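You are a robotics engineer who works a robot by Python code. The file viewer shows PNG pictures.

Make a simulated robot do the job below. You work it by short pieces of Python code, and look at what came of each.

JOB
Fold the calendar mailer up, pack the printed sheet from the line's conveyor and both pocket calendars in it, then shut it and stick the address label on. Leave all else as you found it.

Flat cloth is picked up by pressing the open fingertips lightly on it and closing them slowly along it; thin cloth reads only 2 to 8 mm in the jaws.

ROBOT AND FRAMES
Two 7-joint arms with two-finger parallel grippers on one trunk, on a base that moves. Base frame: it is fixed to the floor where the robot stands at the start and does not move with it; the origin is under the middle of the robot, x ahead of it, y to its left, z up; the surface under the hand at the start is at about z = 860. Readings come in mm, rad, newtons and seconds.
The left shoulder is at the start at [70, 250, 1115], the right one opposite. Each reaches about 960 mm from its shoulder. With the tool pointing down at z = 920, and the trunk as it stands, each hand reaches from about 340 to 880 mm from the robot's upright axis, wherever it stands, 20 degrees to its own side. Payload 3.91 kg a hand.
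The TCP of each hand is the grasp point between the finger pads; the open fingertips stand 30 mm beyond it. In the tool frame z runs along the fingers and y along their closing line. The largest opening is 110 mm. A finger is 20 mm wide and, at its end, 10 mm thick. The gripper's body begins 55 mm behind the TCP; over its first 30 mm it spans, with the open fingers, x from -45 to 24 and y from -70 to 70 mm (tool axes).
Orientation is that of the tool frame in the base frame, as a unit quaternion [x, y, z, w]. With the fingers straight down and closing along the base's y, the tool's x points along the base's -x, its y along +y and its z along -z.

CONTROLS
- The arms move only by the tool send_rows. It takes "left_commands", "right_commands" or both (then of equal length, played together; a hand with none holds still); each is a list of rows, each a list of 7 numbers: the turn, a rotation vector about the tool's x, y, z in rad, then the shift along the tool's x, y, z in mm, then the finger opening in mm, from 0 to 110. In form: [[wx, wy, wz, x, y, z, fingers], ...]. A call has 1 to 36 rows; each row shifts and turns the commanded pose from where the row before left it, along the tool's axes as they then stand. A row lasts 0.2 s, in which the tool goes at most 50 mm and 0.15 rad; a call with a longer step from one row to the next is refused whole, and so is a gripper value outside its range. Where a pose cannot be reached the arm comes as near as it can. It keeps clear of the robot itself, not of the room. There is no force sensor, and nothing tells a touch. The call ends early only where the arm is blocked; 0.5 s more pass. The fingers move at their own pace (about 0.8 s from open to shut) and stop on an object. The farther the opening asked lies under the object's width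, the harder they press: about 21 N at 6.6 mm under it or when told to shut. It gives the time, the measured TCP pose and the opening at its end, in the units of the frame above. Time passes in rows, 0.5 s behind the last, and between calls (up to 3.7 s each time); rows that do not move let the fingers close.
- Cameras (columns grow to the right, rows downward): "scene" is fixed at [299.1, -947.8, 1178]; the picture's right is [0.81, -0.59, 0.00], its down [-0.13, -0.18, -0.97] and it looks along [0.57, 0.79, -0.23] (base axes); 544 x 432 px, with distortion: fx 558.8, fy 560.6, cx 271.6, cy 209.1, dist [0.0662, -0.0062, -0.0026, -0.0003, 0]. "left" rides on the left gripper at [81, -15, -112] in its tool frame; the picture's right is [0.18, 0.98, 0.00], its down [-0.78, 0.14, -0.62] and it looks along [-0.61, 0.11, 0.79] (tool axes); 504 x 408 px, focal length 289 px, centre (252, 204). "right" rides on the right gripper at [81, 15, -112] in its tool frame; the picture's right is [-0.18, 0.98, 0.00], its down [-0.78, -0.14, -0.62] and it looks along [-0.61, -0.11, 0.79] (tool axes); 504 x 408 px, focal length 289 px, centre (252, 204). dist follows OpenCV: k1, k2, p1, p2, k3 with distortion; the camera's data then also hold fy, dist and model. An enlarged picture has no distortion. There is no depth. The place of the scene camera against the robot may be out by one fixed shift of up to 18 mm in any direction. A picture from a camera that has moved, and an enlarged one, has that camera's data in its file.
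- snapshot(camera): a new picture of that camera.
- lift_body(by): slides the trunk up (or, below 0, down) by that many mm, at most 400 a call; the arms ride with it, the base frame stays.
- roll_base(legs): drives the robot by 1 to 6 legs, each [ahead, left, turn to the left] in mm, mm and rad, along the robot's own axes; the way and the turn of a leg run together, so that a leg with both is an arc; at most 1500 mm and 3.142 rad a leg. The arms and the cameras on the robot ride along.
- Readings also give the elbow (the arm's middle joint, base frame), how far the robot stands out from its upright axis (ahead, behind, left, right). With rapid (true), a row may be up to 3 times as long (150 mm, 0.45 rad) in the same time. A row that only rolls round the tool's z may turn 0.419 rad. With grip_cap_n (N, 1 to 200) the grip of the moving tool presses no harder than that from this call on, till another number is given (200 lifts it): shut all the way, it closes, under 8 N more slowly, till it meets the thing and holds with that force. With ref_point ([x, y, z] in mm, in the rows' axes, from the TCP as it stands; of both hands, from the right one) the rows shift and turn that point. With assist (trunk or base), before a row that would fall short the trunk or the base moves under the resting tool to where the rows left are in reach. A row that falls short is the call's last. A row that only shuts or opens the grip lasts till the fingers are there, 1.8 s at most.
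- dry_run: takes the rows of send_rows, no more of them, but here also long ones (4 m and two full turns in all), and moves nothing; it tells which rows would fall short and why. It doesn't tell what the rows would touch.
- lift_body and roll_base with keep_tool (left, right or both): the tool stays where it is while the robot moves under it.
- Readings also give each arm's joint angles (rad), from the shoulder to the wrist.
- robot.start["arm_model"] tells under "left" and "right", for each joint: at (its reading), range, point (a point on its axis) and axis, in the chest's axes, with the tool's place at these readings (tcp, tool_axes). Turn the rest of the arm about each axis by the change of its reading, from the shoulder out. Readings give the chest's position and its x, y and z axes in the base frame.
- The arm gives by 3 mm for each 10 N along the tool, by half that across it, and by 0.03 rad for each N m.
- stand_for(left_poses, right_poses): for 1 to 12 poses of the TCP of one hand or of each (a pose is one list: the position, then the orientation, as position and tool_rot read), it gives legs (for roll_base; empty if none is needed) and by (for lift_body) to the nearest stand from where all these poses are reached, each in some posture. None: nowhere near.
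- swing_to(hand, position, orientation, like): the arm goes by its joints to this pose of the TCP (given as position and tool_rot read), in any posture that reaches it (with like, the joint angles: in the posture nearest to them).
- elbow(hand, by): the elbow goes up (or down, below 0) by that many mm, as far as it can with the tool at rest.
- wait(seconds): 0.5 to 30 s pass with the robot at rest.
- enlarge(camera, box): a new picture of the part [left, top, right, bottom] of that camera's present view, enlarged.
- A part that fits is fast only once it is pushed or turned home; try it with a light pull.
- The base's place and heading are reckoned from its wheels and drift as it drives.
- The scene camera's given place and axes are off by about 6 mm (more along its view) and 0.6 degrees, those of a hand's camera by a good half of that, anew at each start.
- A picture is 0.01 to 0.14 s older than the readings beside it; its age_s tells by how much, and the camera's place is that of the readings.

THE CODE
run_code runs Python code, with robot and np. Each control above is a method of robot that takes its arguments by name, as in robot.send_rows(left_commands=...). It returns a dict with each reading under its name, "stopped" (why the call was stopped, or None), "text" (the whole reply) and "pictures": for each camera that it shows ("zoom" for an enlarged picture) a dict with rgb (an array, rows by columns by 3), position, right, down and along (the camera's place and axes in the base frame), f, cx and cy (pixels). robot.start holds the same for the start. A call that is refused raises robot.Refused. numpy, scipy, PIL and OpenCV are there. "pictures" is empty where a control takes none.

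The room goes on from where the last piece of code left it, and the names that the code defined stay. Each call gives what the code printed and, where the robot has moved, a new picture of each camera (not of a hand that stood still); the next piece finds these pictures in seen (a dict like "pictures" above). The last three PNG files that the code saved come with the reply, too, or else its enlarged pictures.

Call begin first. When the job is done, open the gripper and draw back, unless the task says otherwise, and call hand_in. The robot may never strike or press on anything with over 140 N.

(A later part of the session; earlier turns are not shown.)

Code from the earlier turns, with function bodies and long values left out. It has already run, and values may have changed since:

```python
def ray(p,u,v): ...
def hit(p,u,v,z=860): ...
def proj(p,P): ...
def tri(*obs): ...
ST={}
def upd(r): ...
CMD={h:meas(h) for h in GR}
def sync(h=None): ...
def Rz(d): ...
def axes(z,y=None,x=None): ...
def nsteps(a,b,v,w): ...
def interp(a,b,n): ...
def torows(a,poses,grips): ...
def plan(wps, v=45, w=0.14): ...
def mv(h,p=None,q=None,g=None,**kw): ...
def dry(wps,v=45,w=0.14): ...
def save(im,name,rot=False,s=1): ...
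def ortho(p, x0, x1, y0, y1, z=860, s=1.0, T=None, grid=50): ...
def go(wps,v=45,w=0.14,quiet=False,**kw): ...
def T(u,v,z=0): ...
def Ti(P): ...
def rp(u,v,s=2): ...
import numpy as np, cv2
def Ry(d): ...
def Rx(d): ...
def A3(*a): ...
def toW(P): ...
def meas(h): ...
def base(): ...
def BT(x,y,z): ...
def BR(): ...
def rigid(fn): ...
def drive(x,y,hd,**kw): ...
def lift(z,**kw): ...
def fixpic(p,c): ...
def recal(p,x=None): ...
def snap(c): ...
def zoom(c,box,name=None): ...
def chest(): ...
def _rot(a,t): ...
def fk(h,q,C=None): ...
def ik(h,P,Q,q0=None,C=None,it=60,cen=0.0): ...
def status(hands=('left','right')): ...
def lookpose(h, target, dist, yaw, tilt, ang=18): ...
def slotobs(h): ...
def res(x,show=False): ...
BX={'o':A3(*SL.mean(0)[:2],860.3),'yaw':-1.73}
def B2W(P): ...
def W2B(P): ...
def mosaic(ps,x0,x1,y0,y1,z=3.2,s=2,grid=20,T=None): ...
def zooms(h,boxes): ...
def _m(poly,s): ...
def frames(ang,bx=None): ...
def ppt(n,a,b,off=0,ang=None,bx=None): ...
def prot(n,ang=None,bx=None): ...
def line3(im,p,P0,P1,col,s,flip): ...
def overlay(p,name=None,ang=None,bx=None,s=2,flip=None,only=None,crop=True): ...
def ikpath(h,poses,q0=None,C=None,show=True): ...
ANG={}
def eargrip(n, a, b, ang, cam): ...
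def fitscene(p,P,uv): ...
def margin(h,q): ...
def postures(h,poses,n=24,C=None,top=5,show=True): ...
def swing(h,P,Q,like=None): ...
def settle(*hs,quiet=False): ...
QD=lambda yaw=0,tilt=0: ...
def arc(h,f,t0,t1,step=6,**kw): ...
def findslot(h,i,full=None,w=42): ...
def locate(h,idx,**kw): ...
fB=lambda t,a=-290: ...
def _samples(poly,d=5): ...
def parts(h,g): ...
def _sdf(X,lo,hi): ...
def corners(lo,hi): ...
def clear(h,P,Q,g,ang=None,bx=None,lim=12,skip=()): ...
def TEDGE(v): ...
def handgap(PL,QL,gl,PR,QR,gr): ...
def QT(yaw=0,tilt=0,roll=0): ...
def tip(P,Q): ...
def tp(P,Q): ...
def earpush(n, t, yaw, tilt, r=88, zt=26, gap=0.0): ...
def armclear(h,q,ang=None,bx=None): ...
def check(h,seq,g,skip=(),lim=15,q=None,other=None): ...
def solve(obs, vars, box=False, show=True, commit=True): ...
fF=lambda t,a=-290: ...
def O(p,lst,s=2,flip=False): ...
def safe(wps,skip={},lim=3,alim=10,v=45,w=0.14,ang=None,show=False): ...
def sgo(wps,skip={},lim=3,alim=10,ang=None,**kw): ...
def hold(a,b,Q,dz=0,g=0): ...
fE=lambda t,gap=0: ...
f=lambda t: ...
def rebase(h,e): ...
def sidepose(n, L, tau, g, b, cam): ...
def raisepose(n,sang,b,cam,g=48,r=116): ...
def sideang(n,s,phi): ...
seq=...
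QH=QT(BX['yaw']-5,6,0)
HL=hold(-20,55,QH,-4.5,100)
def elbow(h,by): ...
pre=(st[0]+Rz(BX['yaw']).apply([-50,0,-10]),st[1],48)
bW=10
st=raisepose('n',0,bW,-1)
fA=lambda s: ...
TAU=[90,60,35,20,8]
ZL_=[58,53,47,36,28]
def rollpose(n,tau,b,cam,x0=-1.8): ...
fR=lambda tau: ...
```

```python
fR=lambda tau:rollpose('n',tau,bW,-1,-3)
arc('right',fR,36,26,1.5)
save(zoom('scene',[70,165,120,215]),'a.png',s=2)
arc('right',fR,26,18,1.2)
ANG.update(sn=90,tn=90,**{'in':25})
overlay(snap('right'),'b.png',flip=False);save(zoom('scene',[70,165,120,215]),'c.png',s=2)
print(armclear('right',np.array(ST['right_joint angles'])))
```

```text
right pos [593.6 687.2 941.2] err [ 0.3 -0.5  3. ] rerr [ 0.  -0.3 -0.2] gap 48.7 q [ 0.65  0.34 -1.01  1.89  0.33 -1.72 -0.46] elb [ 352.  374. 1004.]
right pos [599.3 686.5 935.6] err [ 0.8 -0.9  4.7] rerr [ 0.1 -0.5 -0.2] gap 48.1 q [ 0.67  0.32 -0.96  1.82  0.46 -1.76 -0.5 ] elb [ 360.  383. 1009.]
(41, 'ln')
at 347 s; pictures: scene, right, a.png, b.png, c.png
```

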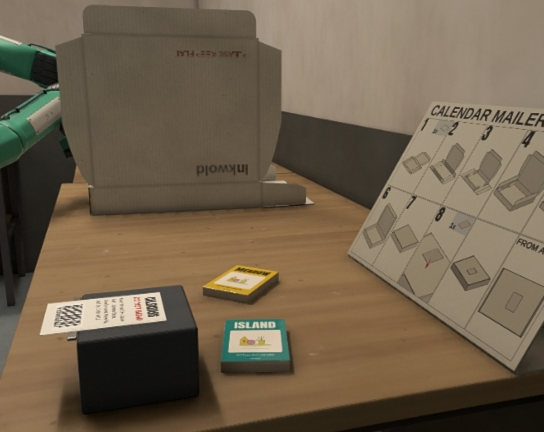

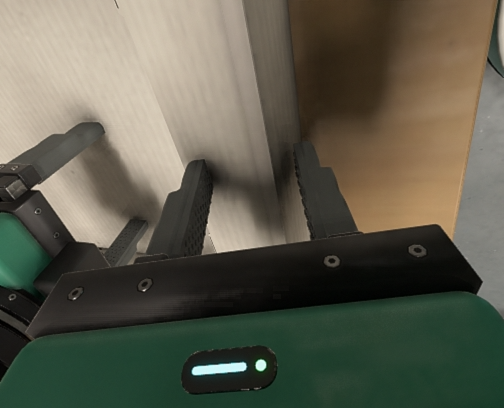

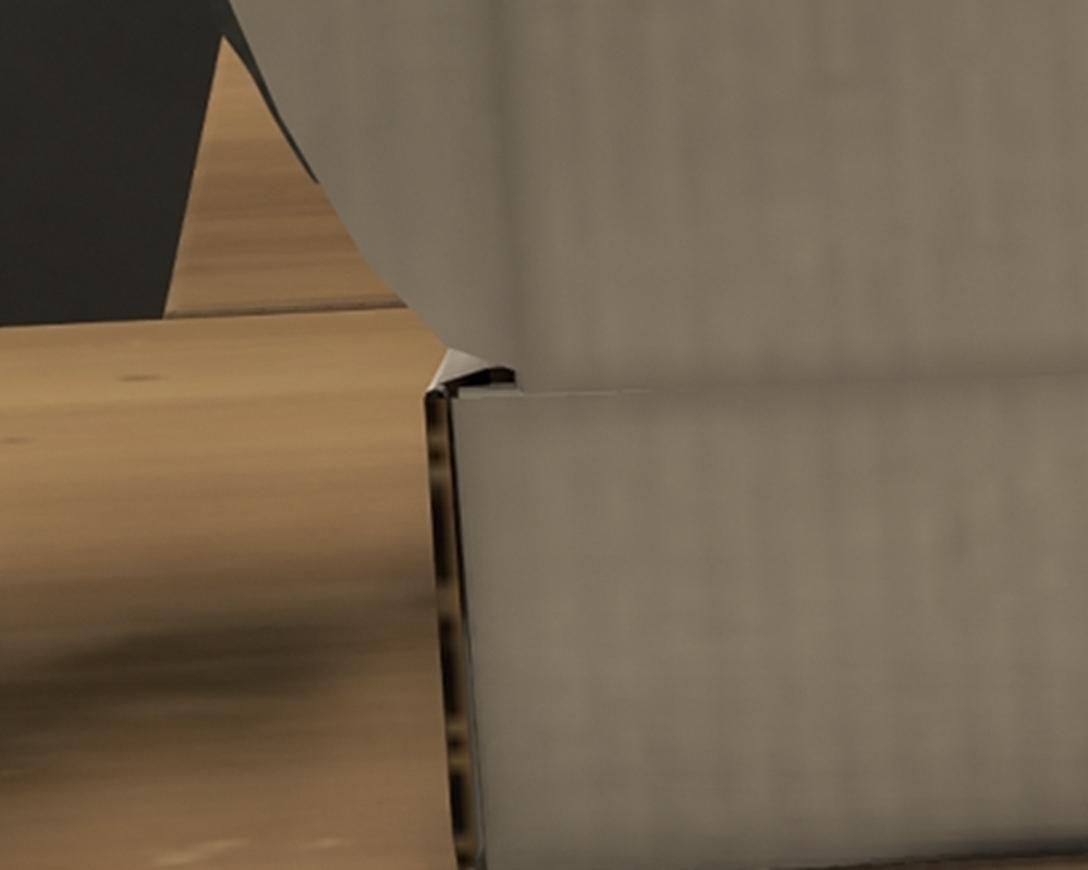

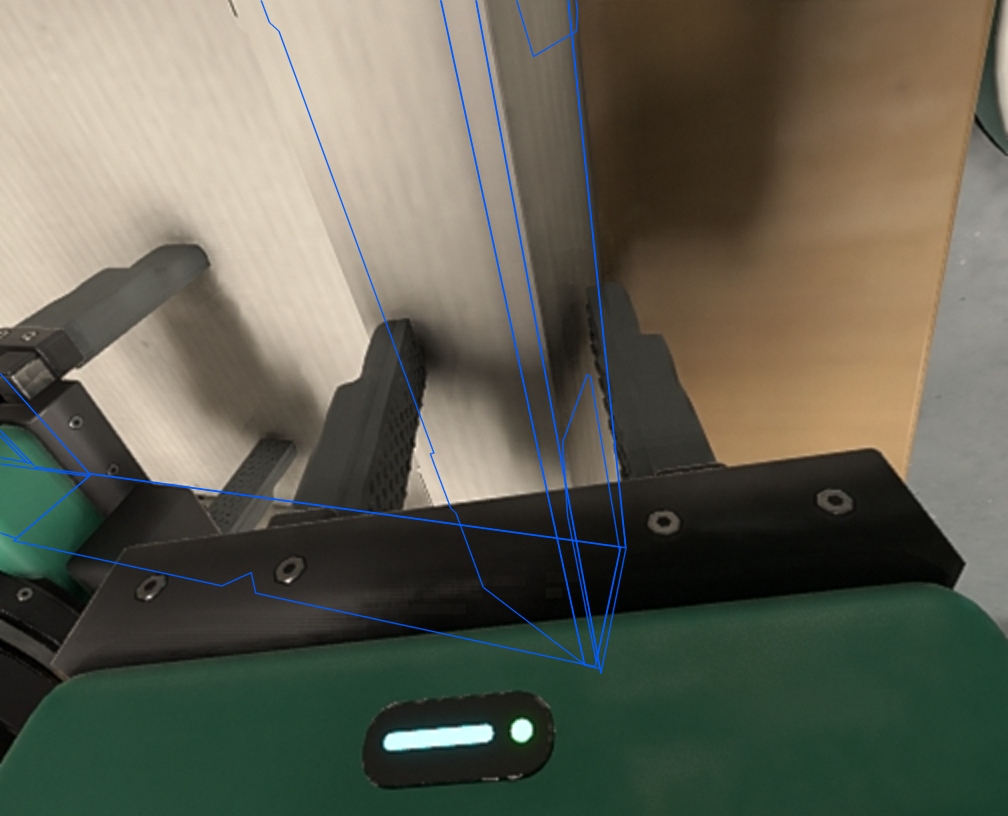

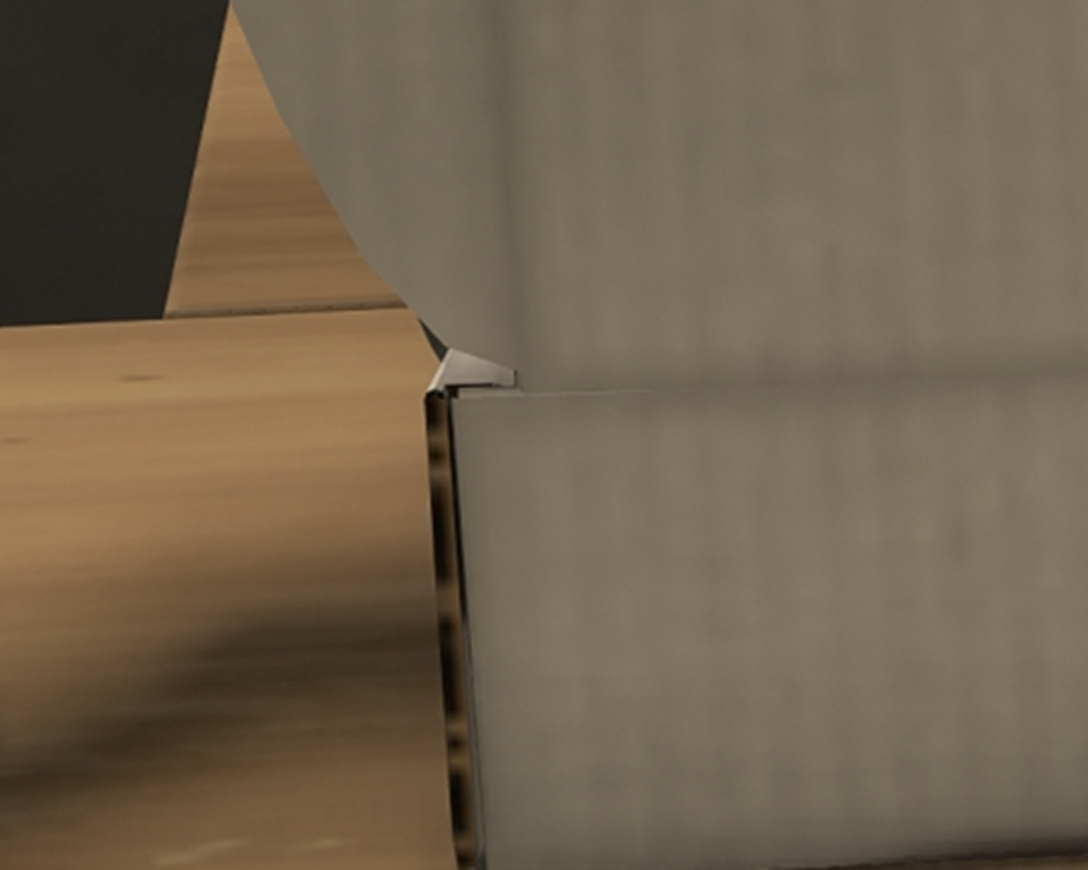

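```python
arc('right',fR,18,8,1.2)
wp=[]
for g,tau,z in[(37.5,6,26),(34,4,24),(30,3,23),(26,2,22),(22,2,22)]:
    wp.append({'right':sidepose('n',(-3,z),tau,g,bW,-1),'n':2})
go(wp)
ANG.update(sn=90,tn=90,**{'in':72})
overlay(snap('right'),'b.png',flip=False);save(zoom('scene',[70,165,120,215]),'c.png',s=2)
print(armclear('right',np.array(ST['right_joint angles'])))
```

```text
right pos [603.4 686.7 925.3] err [ 2.4 -0.6  4.4] rerr [-0.2 -0.6 -0.1] gap 42.0 q [ 0.69  0.28 -0.92  1.71  0.6  -1.82 -0.55] elb [ 367.  396. 1011.]
right pos [598.  686.5 917.9] err [ 3.1 -1.1  5.2] rerr [ 0.1 -0.5 -0. ] gap 23.0 q [ 0.69  0.26 -0.89  1.66  0.67 -1.86 -0.57] elb [ 368.  402. 1009.]
(18, 'ln')
at 352 s; pictures: scene, right, b.png, c.png
```

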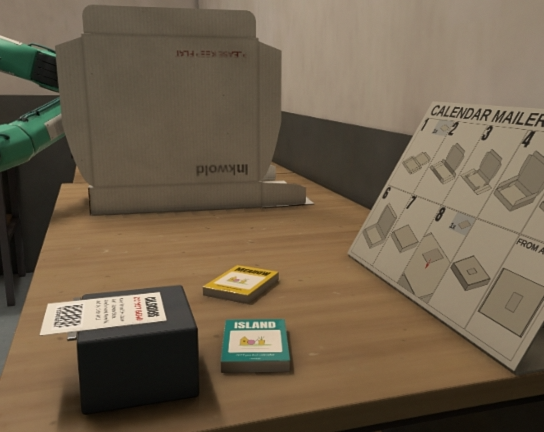

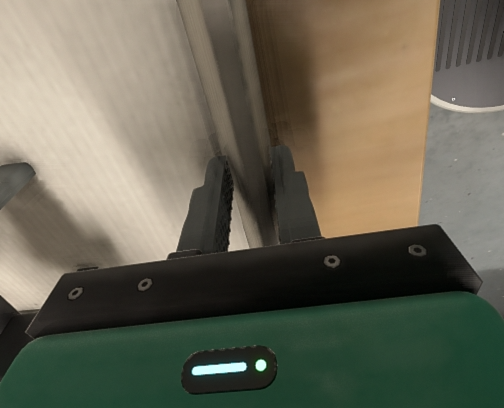

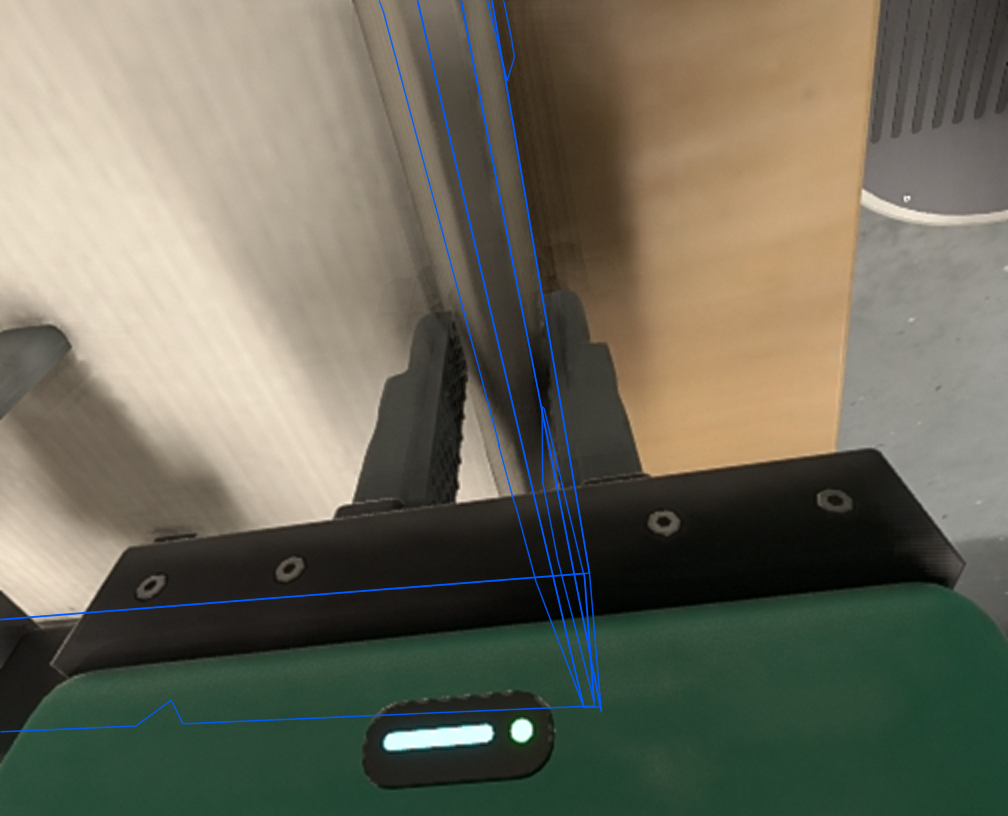

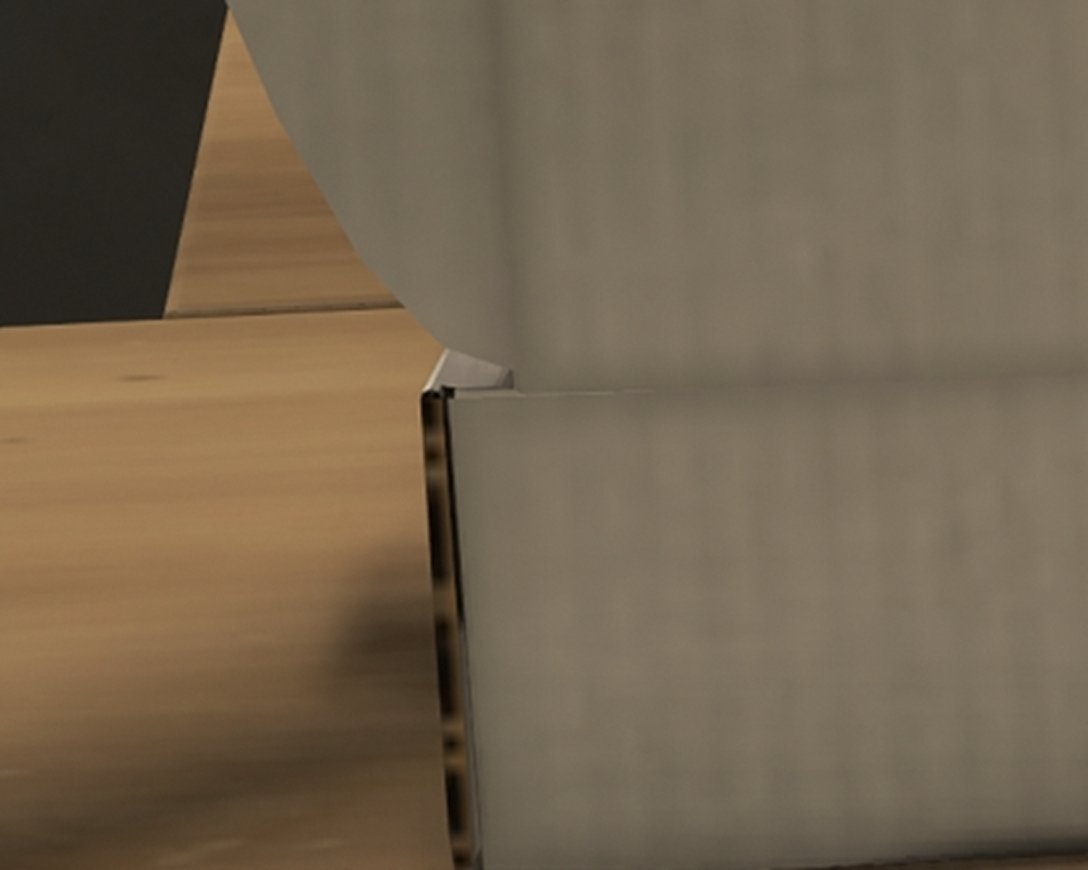

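```python
for g,gg in[(18,18),(14,14),(10,10),(9.5,0)]:
    P,Q,_=sidepose('n',(-2.5,22),1,g,bW,-1)
    go([{'right':(P,Q,gg),'n':3}])
ANG.update(sn=90,tn=90,**{'in':90})
overlay(snap('right'),'b.png',flip=False);save(zoom('scene',[70,165,120,215]),'c.png',s=2)
```

```text
right pos [598.  686.5 918. ] err [ 4.1 -1.1  5.5] rerr [ 0.  -1.1 -0. ] gap 22.6 q [ 0.69  0.26 -0.89  1.66  0.68 -1.86 -0.57] elb [ 367.  404. 1008.]
right pos [596.7 687.6 917.5] err [ 4.9 -0.2  5.1] rerr [-0.  -1.2 -0. ] gap 21.6 q [ 0.69  0.26 -0.89  1.66  0.67 -1.86 -0.57] elb [ 368.  405. 1009.]
right pos [594.5 686.2 917.2] err [ 4.6 -1.7  4.8] rerr [-0.1 -1.2 -0.2] gap 21.3 q [ 0.69  0.26 -0.89  1.67  0.67 -1.87 -0.56] elb [ 368.  405. 1004.]
right pos [594.5 686.2 917.2] err [ 4.8 -1.7  4.8] rerr [-0.2 -1.2 -0.2] gap 21.4 q [ 0.69  0.26 -0.89  1.67  0.67 -1.87 -0.56] elb [ 369.  402. 1011.]
at 356 s; pictures: scene, right, b.png, c.png
```

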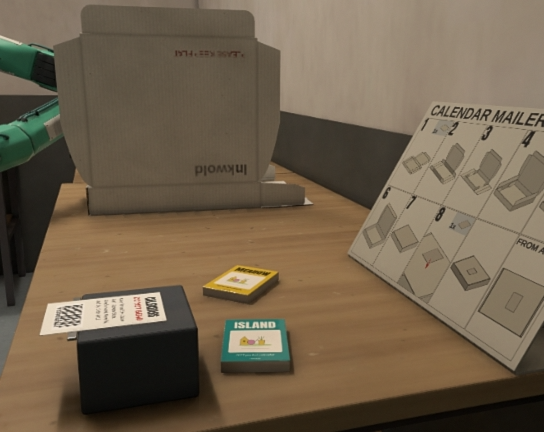

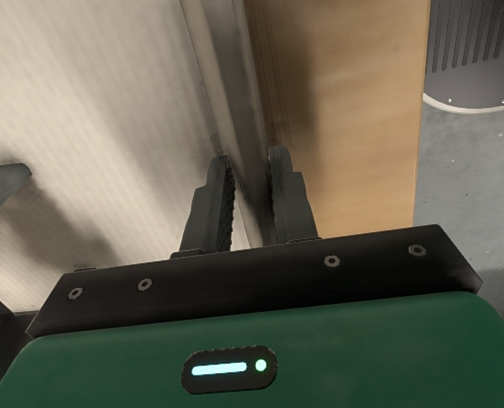

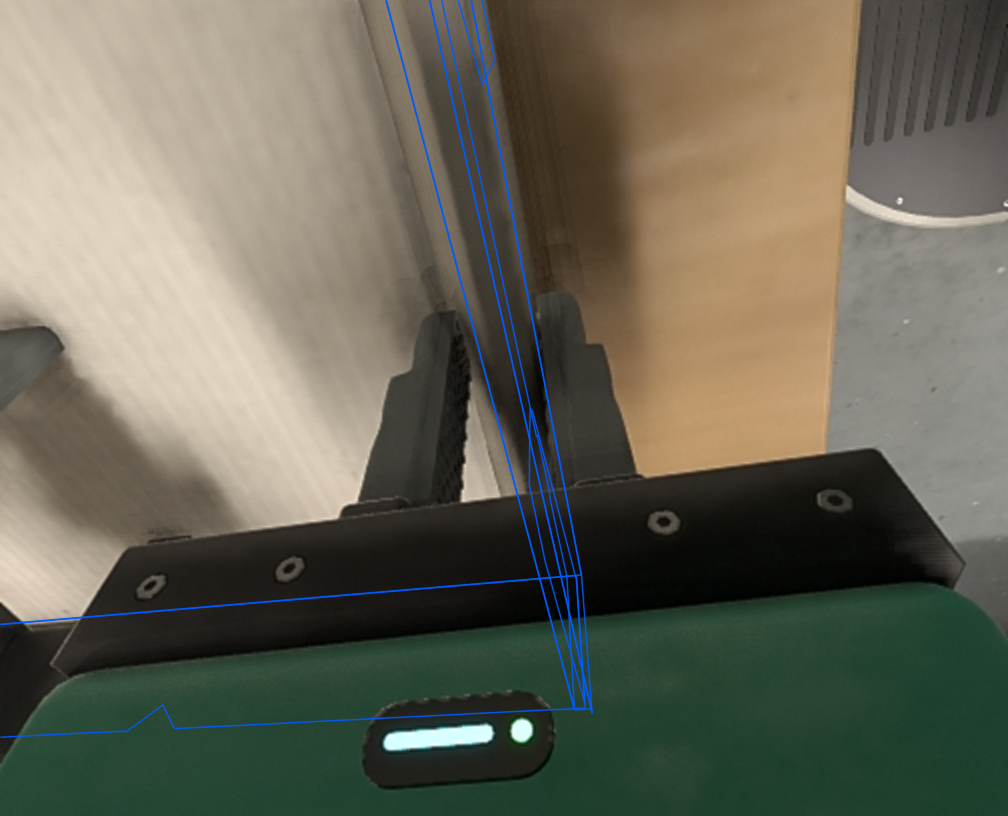

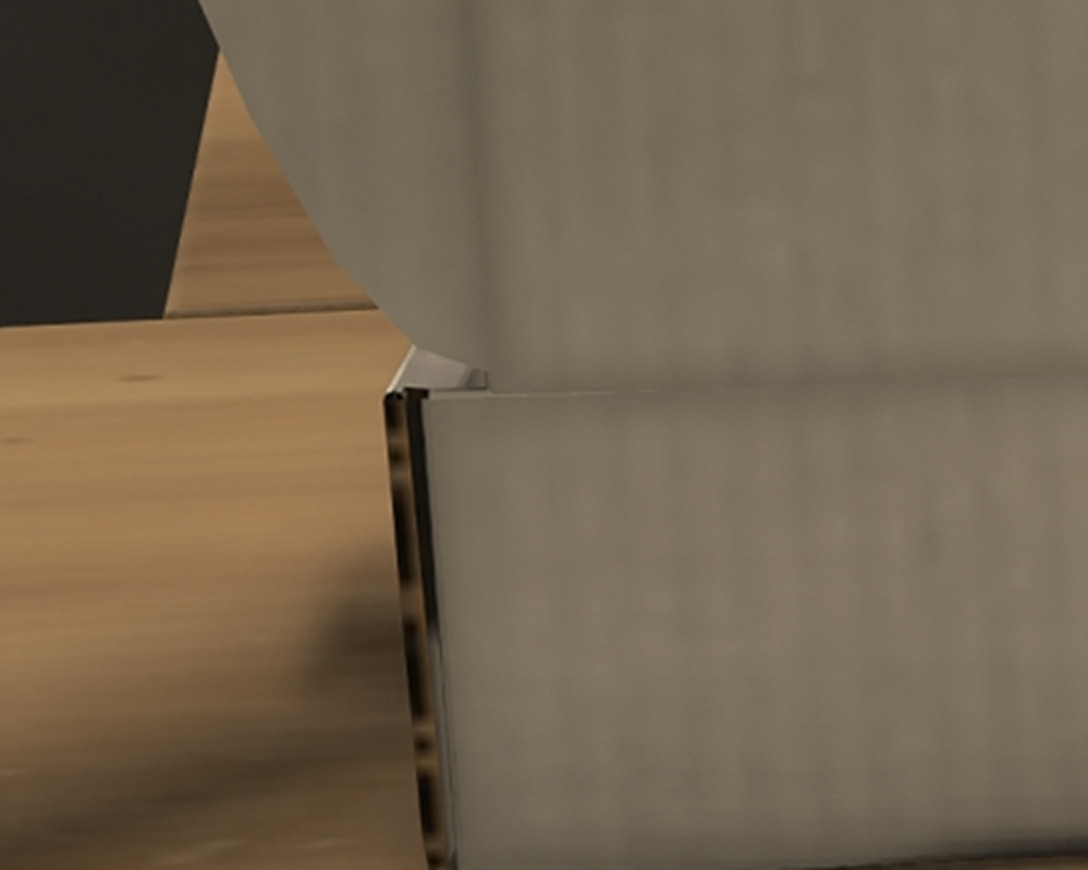

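```python
P,Q=CMD['right']
for d in([3,0,2],[4.5,-1,4],[4.5,-1,6],[4,-1,8]):
    go([{'right':(P+d,Q,0),'n':3}])
overlay(snap('right'),'b.png',flip=False);save(zoom('scene',[70,165,120,215]),'c.png',s=2)
```

```text
right pos [594.5 686.2 917.3] err [ 1.8 -1.7  2.9] rerr [-0.1 -1.2 -0.2] gap 21.4 q [ 0.69  0.26 -0.89  1.66  0.67 -1.87 -0.56] elb [ 365.  404. 1010.]
right pos [594.7 686.2 917.3] err [ 0.6 -0.7  0.9] rerr [-0.  -0.8 -0.2] gap 21.4 q [ 0.71  0.28 -0.92  1.66  0.71 -1.85 -0.55] elb [ 375.  399. 1014.]
right pos [594.6 686.5 917.3] err [ 0.5 -0.4 -1.1] rerr [ 0.1 -0.7 -0. ] gap 21.4 q [ 0.71  0.28 -0.92  1.66  0.71 -1.85 -0.55] elb [ 373.  400. 1016.]
right pos [595.  686.2 920.2] err [ 1.4 -0.7 -0.2] rerr [-0.  -0.5 -0.2] gap 21.4 q [ 0.75  0.3  -0.98  1.66  0.77 -1.82 -0.5 ] elb [ 384.  390. 1030.]
at 359 s; pictures: scene, b.png, c.png
```

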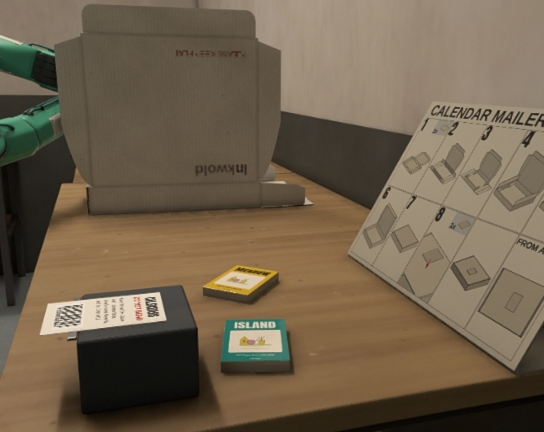

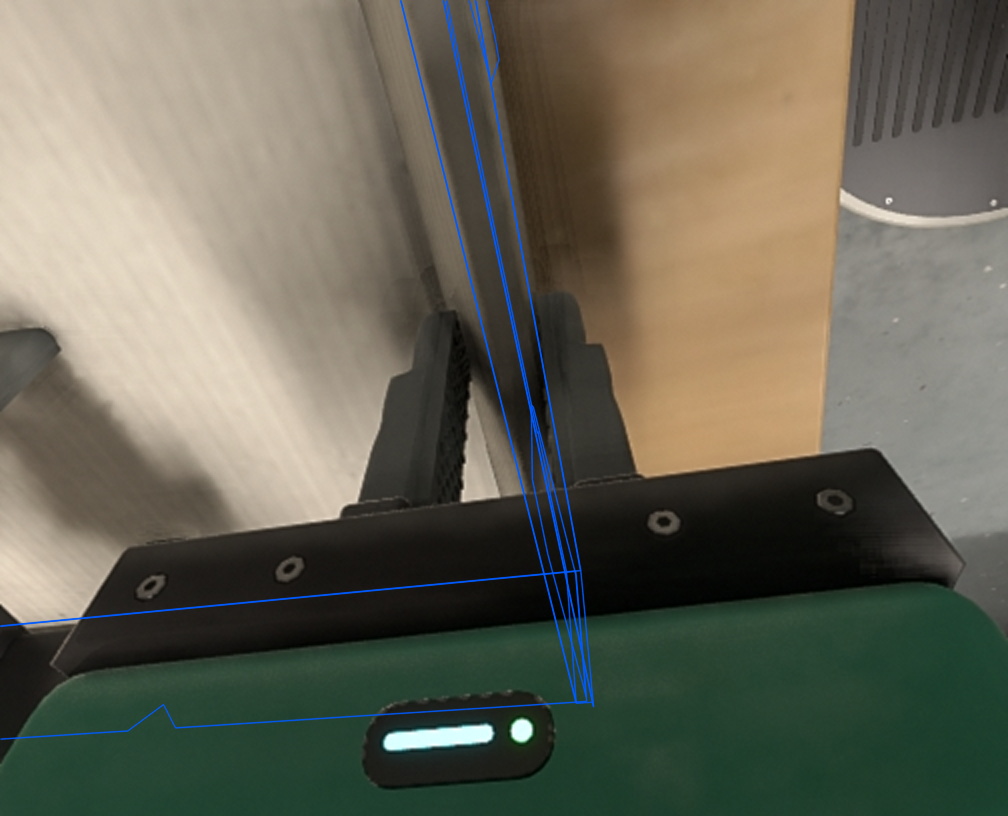

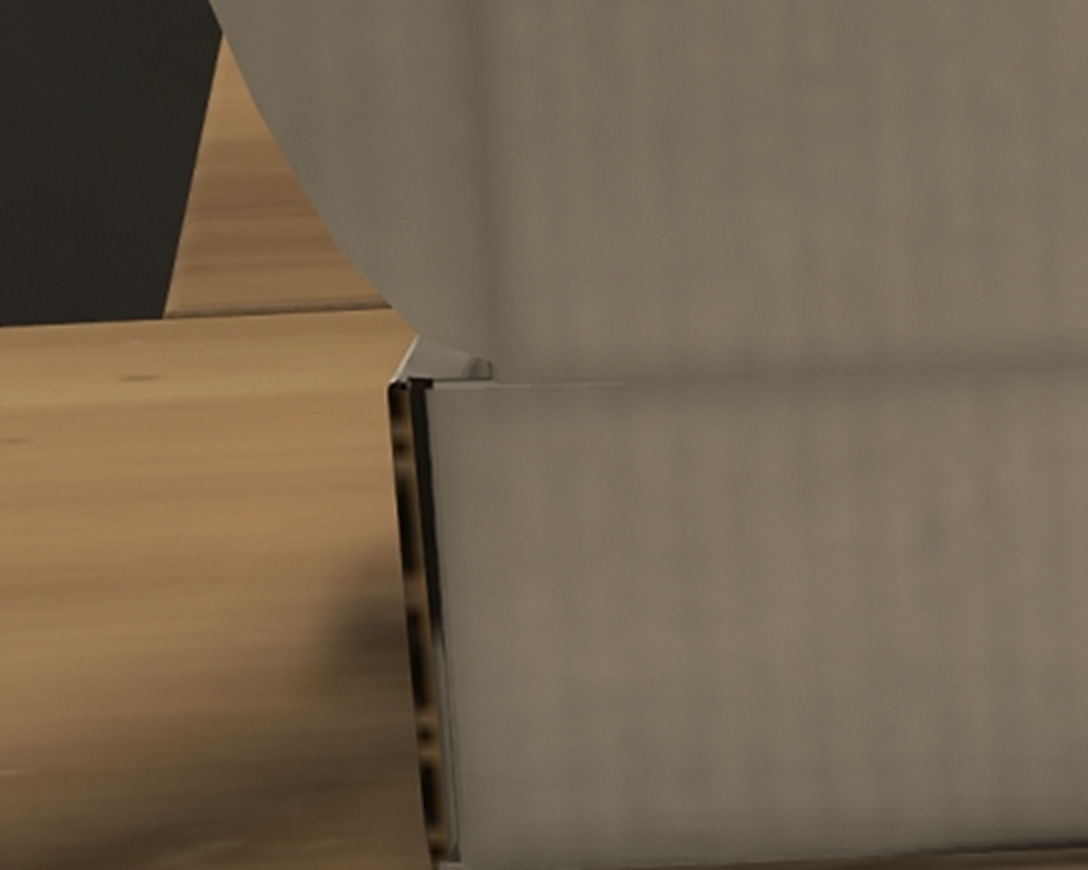

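```python
go([{'right':(P+[4,-1,5.5],Q,0),'n':2}],quiet=True)
BX['o']=BX['o']+[-3.5,0,0];ANG['in']=72
go([{'left':hold(-20,55,QH,20,100),'v':10}],quiet=True)
sgo([{'left':tp(B2W([-45,95,135]),QT(BX['yaw']-5,0))+(110,),'v':30}])
pL=snap('left');overlay(pL,'a.png',flip=False)
u,v=proj(pL,B2W([-175,88,8]))[0];print(u,v)
save(zoom('left',[u-50,v-40,u+50,v+40]),'b.png',s=2)
```

```text
left pos [ 741.4  763.4 1026.4] err [-1.  -0.8  1.1] rerr [ 0.2 -0.4 -0.3] gap 109.9 q [ 1.42  0.18 -1.54  1.12  1.42 -1.5  -2.36] elb [ 498. 1046. 1244.]
249.53116885790368 207.58214840422562
at 362 s; pictures: scene, left, a.png, b.png
```

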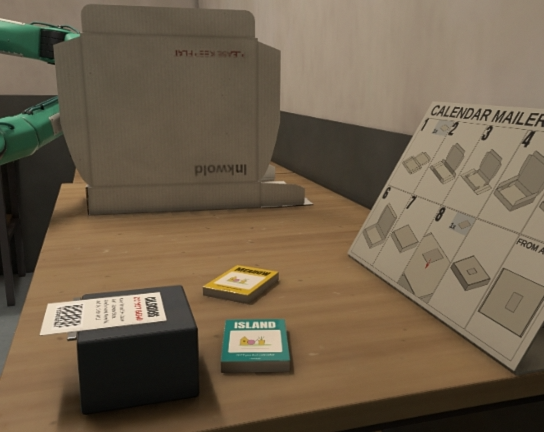

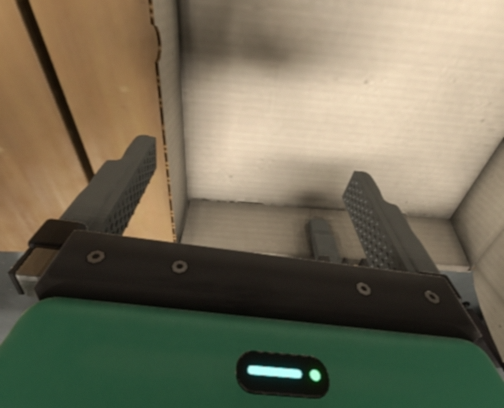

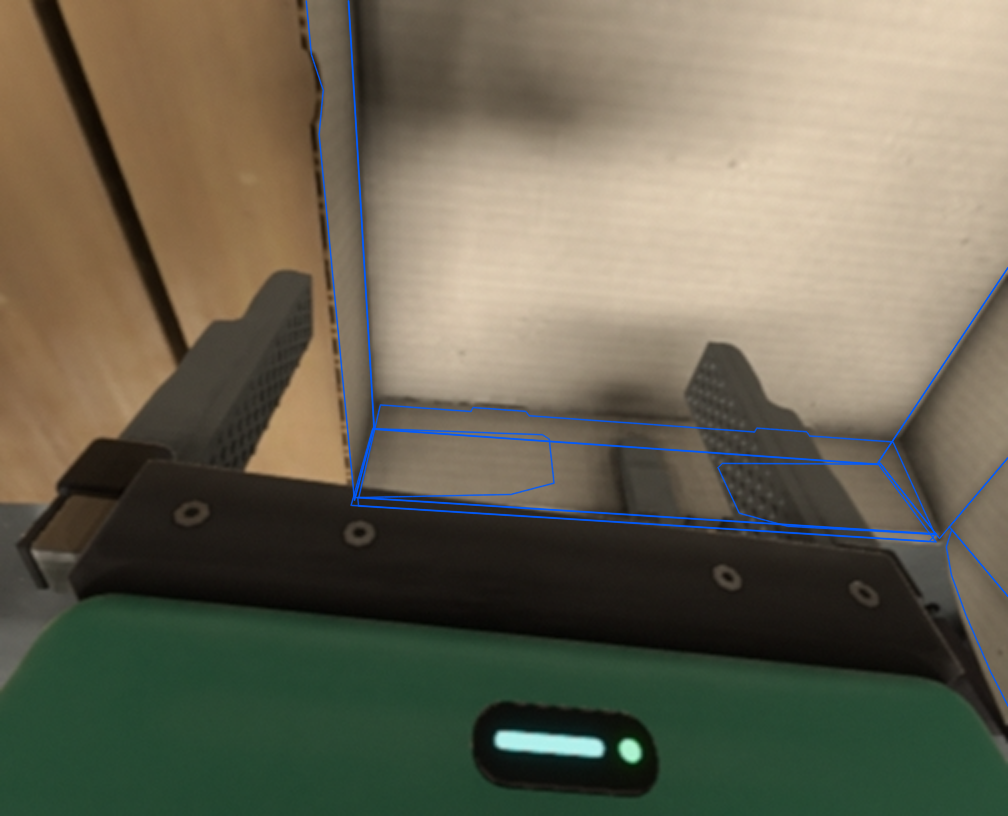

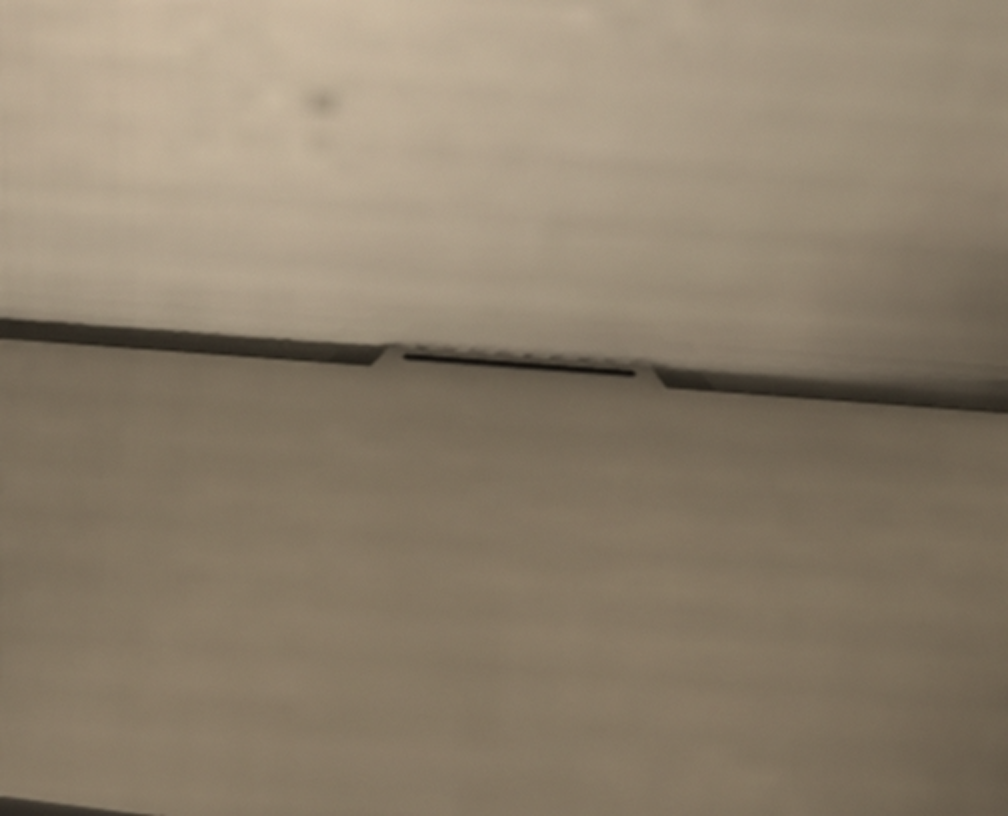

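```python
sync('right');P,Q=CMD['right'];print(W2B(P+Q.apply([0,0,30])))
Q=sidepose('n',(0,0),0,0,bW,-1)[1]
go([{'right':(P+[2,0,0],Q,26),'n':3},{'right':(P+[3.5,0,-9],Q,29.5),'v':3},{'right':(P+[4.5,0,-19.5],Q,33),'v':3}])
print(armclear('right',np.array(ST['right_joint angles'])))
go([{'right':(None,None,0)},{'right':(None,None,0),'n':5}])
save(zoom('left',[u-50,v-40,u+50,v+40]),'b.png',s=2);overlay(snap('right'),'a.png',flip=False);
```

```text
[-187.693    8.437   29.709]
right pos [598.2 686.  899.6] err [-0.7  0.1 -0.9] rerr [ 0.1  0.5 -0. ] gap 33.5 q [ 0.74  0.3  -0.99  1.6   0.78 -1.79 -0.54] elb [ 381.  389. 1026.]
(1, 'ln')
right pos [598.1 687.1 899.8] err [-0.8  1.2 -0.7] rerr [-0.  -0.4 -0. ] gap 26.3 q [ 0.74  0.3  -0.99  1.61  0.77 -1.78 -0.53] elb [ 379.  389. 1023.]
at 366 s; pictures: scene, right, b.png, a.png
```

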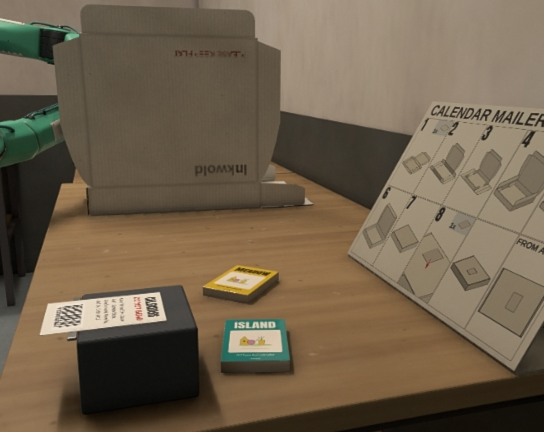

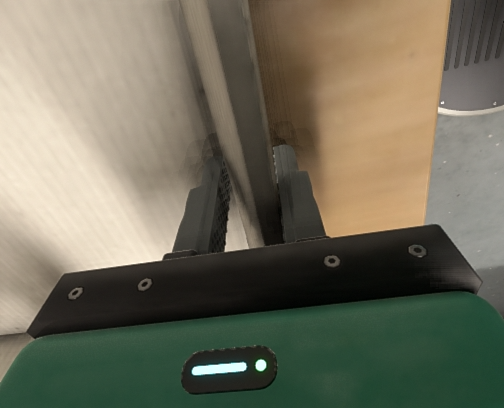

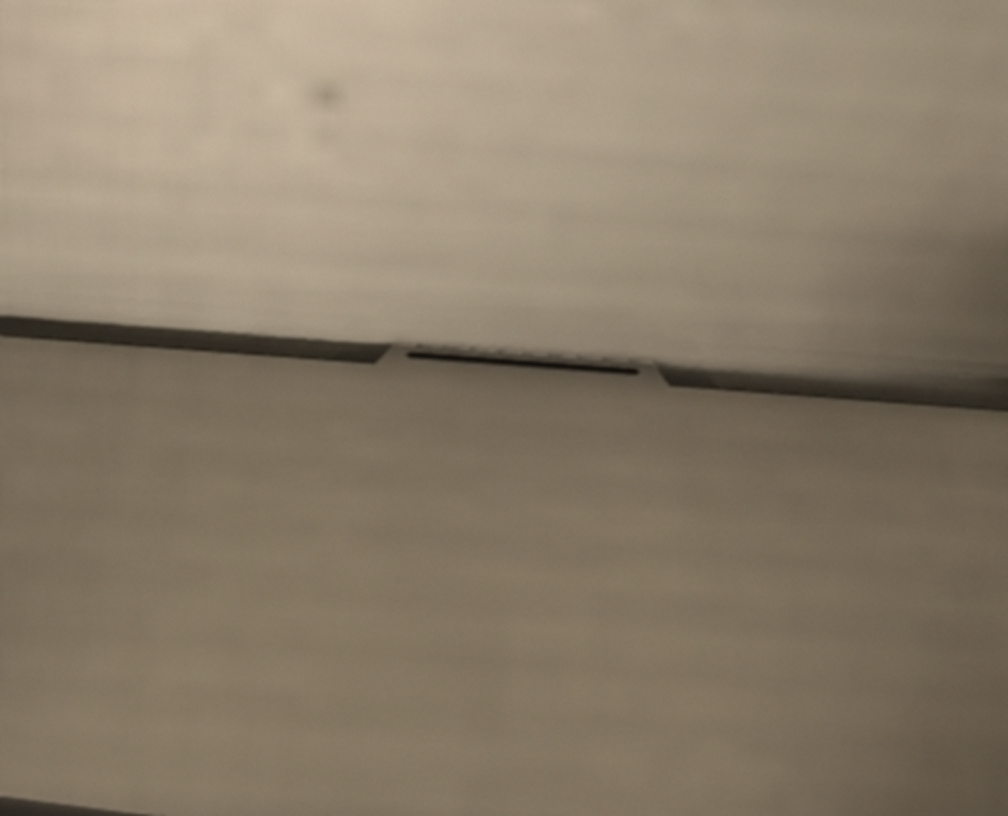

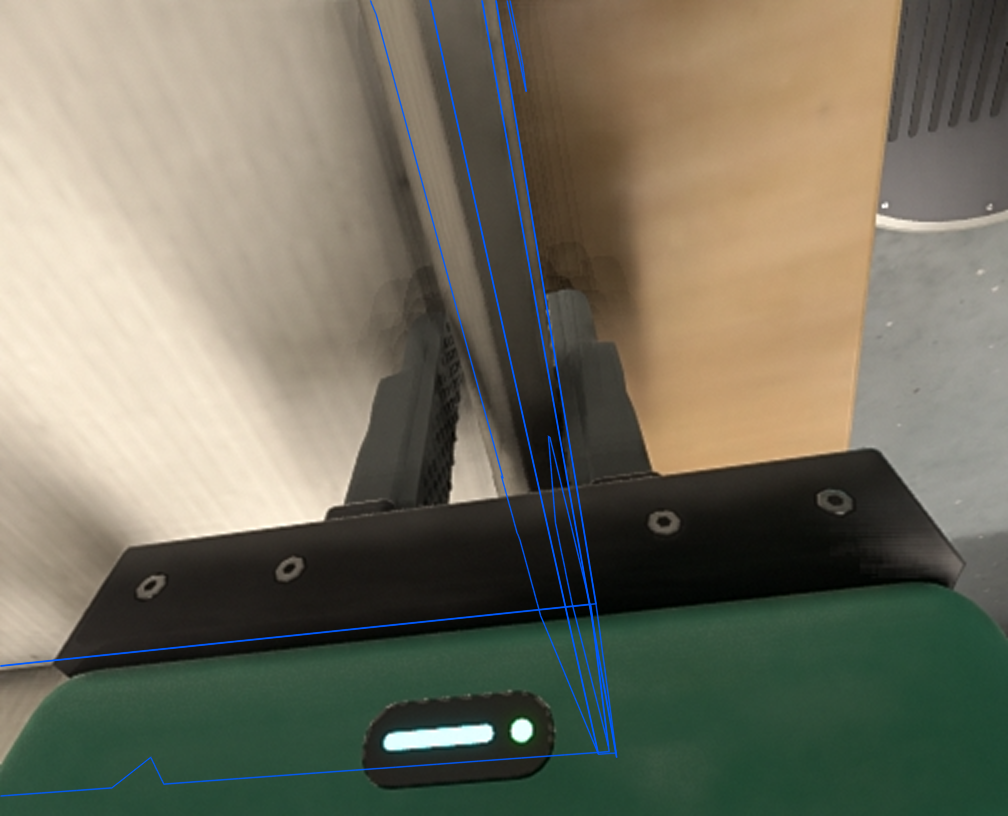

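```python
QH=QT(BX['yaw']-5,6,0)
sgo([{'left':hold(-22,40,QH,60,100)},{'left':hold(-22,40,QH,8,100),'v':20},{'left':hold(-22,40,QH,-11,100),'v':4}],skip={'left':[('ti','floor'),('sh','floor'),'table']})
P,Q=CMD['right']
for k in range(1,7):
    go([{'right':(P+Rz(BX['yaw']).apply([-1.5*k,0,0]),Q,0),'n':2}])
    if ST['right_finger_gap']<14 or (meas('right')[0]-CMD['right'][0])[0]>5.5: break
status(['left'])
overlay(snap('right'),'a.png',flip=False);save(zoom('scene',[70,165,120,215]),'c.png',s=2)
```

```text
left pos [759.4 708.2 893.8] err [ 0.2 -0.3 10.6] rerr [-0.  -0.1 -0.2] gap 100.2 q [ 1.25 -0.02 -1.61  0.81  1.29 -1.25 -2.42] elb [ 484.  966. 1180.]
right pos [595.7 686.4 899.3] err [-1.7  0.5 -1.2] rerr [-0.1 -1.1 -0. ] gap 23.9 q [ 0.74  0.3  -0.99  1.62  0.76 -1.78 -0.53] elb [ 380.  391. 1025.]
right pos [595.3 686.4 899.3] err [-0.5  0.4 -1.2] rerr [-0.1 -1.1 -0. ] gap 23.6 q [ 0.74  0.3  -1.    1.62  0.76 -1.78 -0.52] elb [ 378.  390. 1025.]
right pos [595.3 686.4 899.3] err [ 1.   0.3 -1.2] rerr [-0.1 -1.1 -0. ] gap 23.5 q [ 0.74  0.3  -1.    1.62  0.76 -1.78 -0.52] elb [ 382.  387. 1023.]
right pos [595.  686.3 901.6] err [2.1 0.1 1.1] rerr [-0.1 -1.1 -0. ] gap 22.2 q [ 0.74  0.3  -1.    1.63  0.76 -1.78 -0.52] elb [ 382.  387. 1023.]
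right pos [593.8 685.5 901.1] err [ 2.5 -0.7  0.6] rerr [-0.1 -1.1 -0. ] gap 21.3 q [ 0.74  0.3  -1.    1.63  0.76 -1.78 -0.52] elb [ 379.  389. 1025.]
right pos [593.4 685.5 901.1] err [ 3.5 -0.8  0.6] rerr [-0.1 -1.1 -0. ] gap 21.1 q [ 0.74  0.3  -1.    1.63  0.76 -1.78 -0.52] elb [ 379.  389. 1025.]
left pos [759.2 707.8 893.8] err [-0.  -0.6 10.6] rerr [ 0.1  0.4 -0.3] gap 100.2 q [ 1.25 -0.02 -1.61  0.81  1.29 -1.25 -2.42] elb [ 486.  968. 1179.]
at 372 s; pictures: scene, right, left, a.png, c.png
```

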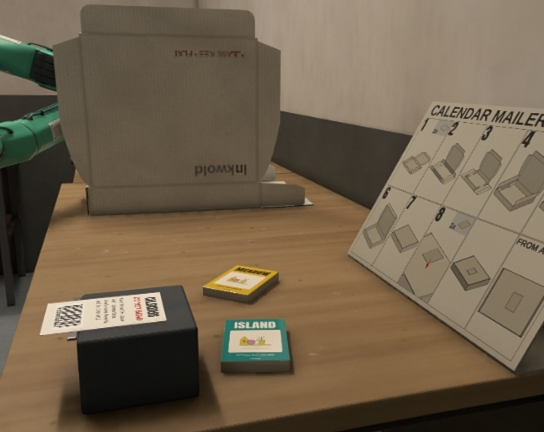

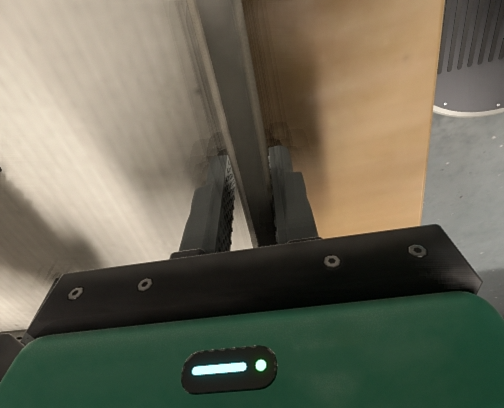

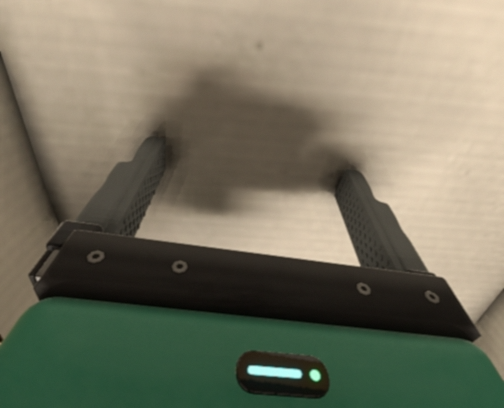

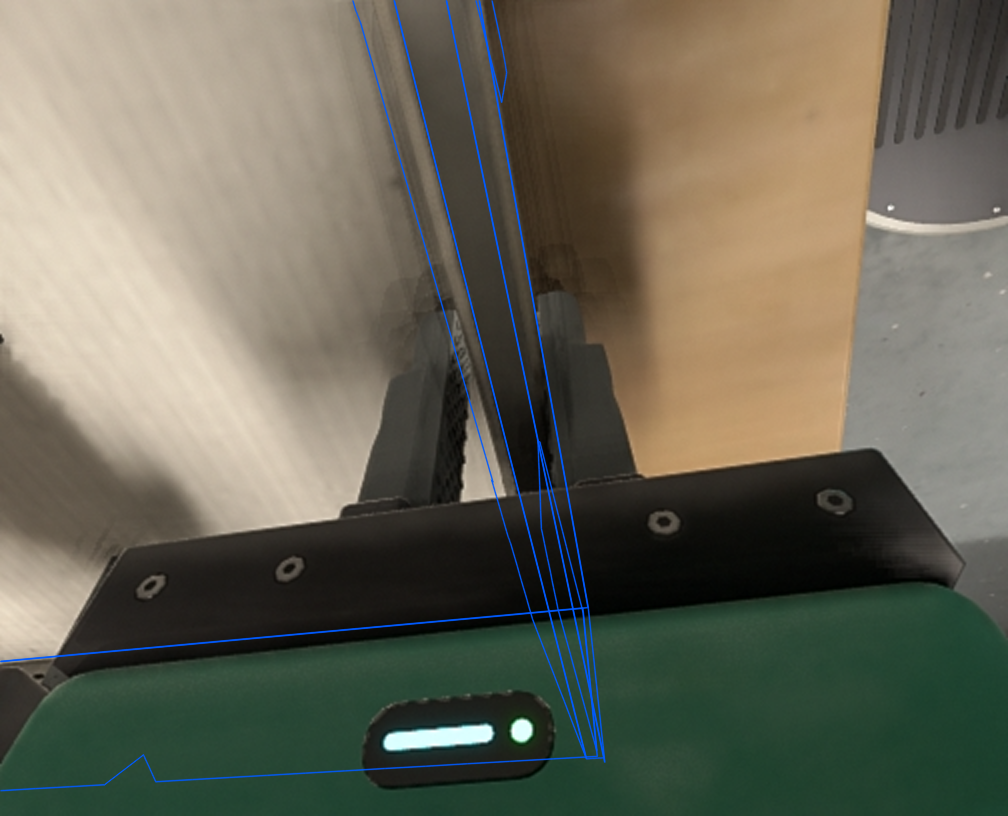

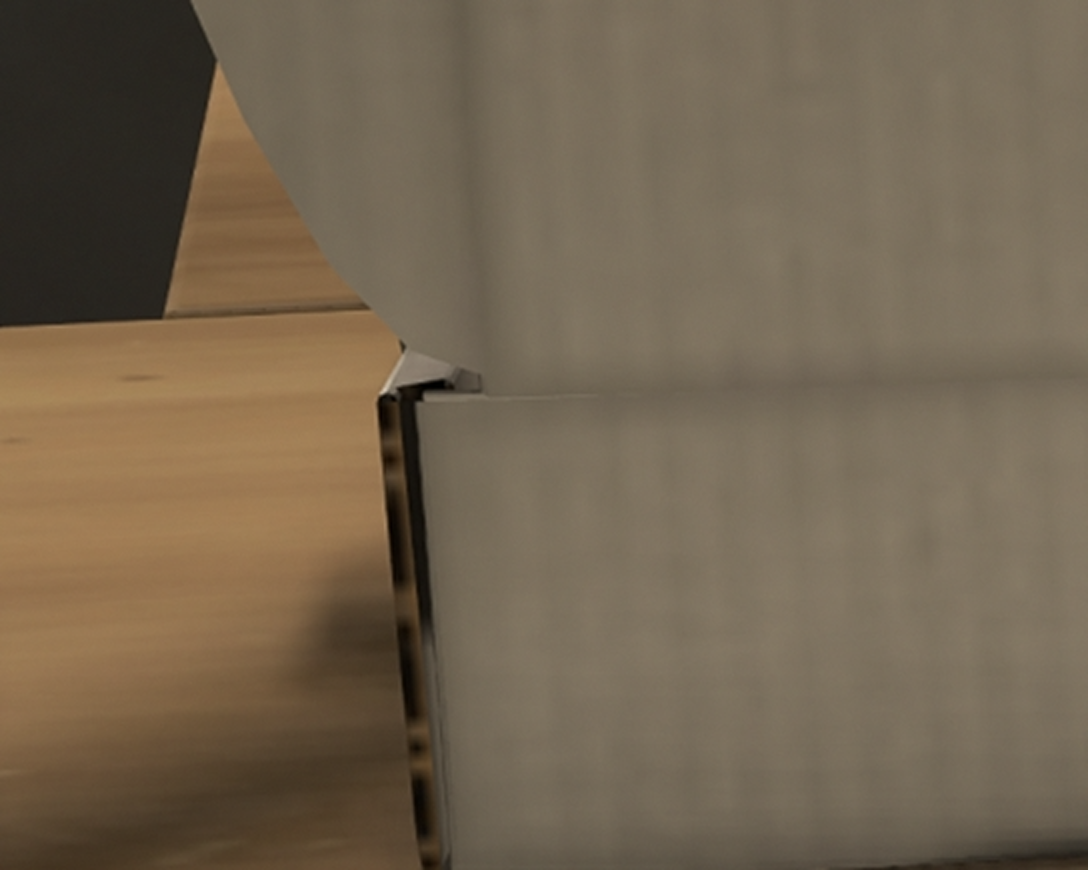

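```python
P,Q=CMD['right']
for k in range(1,8):
    go([{'right':(P+Rz(BX['yaw']).apply([-1.2*k,0,0]),Q,0),'n':2}])
    if ST['right_finger_gap']<12 or (meas('right')[0]-CMD['right'][0])[0]>6.0: break
status(['left'])
overlay(snap('right'),'a.png',flip=False);save(zoom('scene',[70,165,120,215]),'c.png',s=2)
```

```text
right pos [593.2 685.5 899.7] err [ 4.5 -0.9 -0.8] rerr [-0.1 -1.1 -0. ] gap 19.8 q [ 0.74  0.3  -1.    1.63  0.76 -1.78 -0.52] elb [ 379.  389. 1026.]
right pos [591.7 686.7 900.1] err [ 4.2  0.2 -0.4] rerr [-0.3 -0.9  0.1] gap 18.8 q [ 0.74  0.3  -1.    1.64  0.76 -1.79 -0.52] elb [ 379.  389. 1026.]
right pos [591.6 686.  900.8] err [ 5.3 -0.6  0.3] rerr [-0.3 -0.9  0.1] gap 18.5 q [ 0.73  0.3  -1.    1.64  0.76 -1.79 -0.52] elb [ 377.  386. 1026.]
right pos [588.7 685.2 899.4] err [ 3.6 -1.5 -1.1] rerr [-0.2 -1.  -0. ] gap 15.9 q [ 0.73  0.31 -1.    1.65  0.76 -1.79 -0.51] elb [ 375.  389. 1022.]
right pos [588.5 685.1 899.4] err [ 4.6 -1.6 -1.1] rerr [-0.2 -1.  -0. ] gap 15.8 q [ 0.73  0.31 -1.    1.65  0.76 -1.79 -0.51] elb [ 375.  389. 1022.]
right pos [586.  685.5 900. ] err [ 3.3 -1.3 -0.5] rerr [-0.2 -0.8 -0. ] gap 14.0 q [ 0.73  0.31 -0.99  1.65  0.76 -1.79 -0.51] elb [ 371.  385. 1021.]
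right pos [585.8 685.6 899.8] err [ 4.3 -1.2 -0.7] rerr [-0.  -1.  -0.2] gap 13.3 q [ 0.73  0.31 -1.    1.65  0.76 -1.79 -0.51] elb [ 371.  385. 1021.]
left pos [756.8 705.8 894.9] err [-2.4 -2.7 11.7] rerr [ 0.   0.8 -0.4] gap 100.2 q [ 1.25 -0.02 -1.61  0.81  1.3  -1.26 -2.42] elb [ 486.  966. 1177.]
at 377 s; pictures: scene, right, a.png, c.png
```

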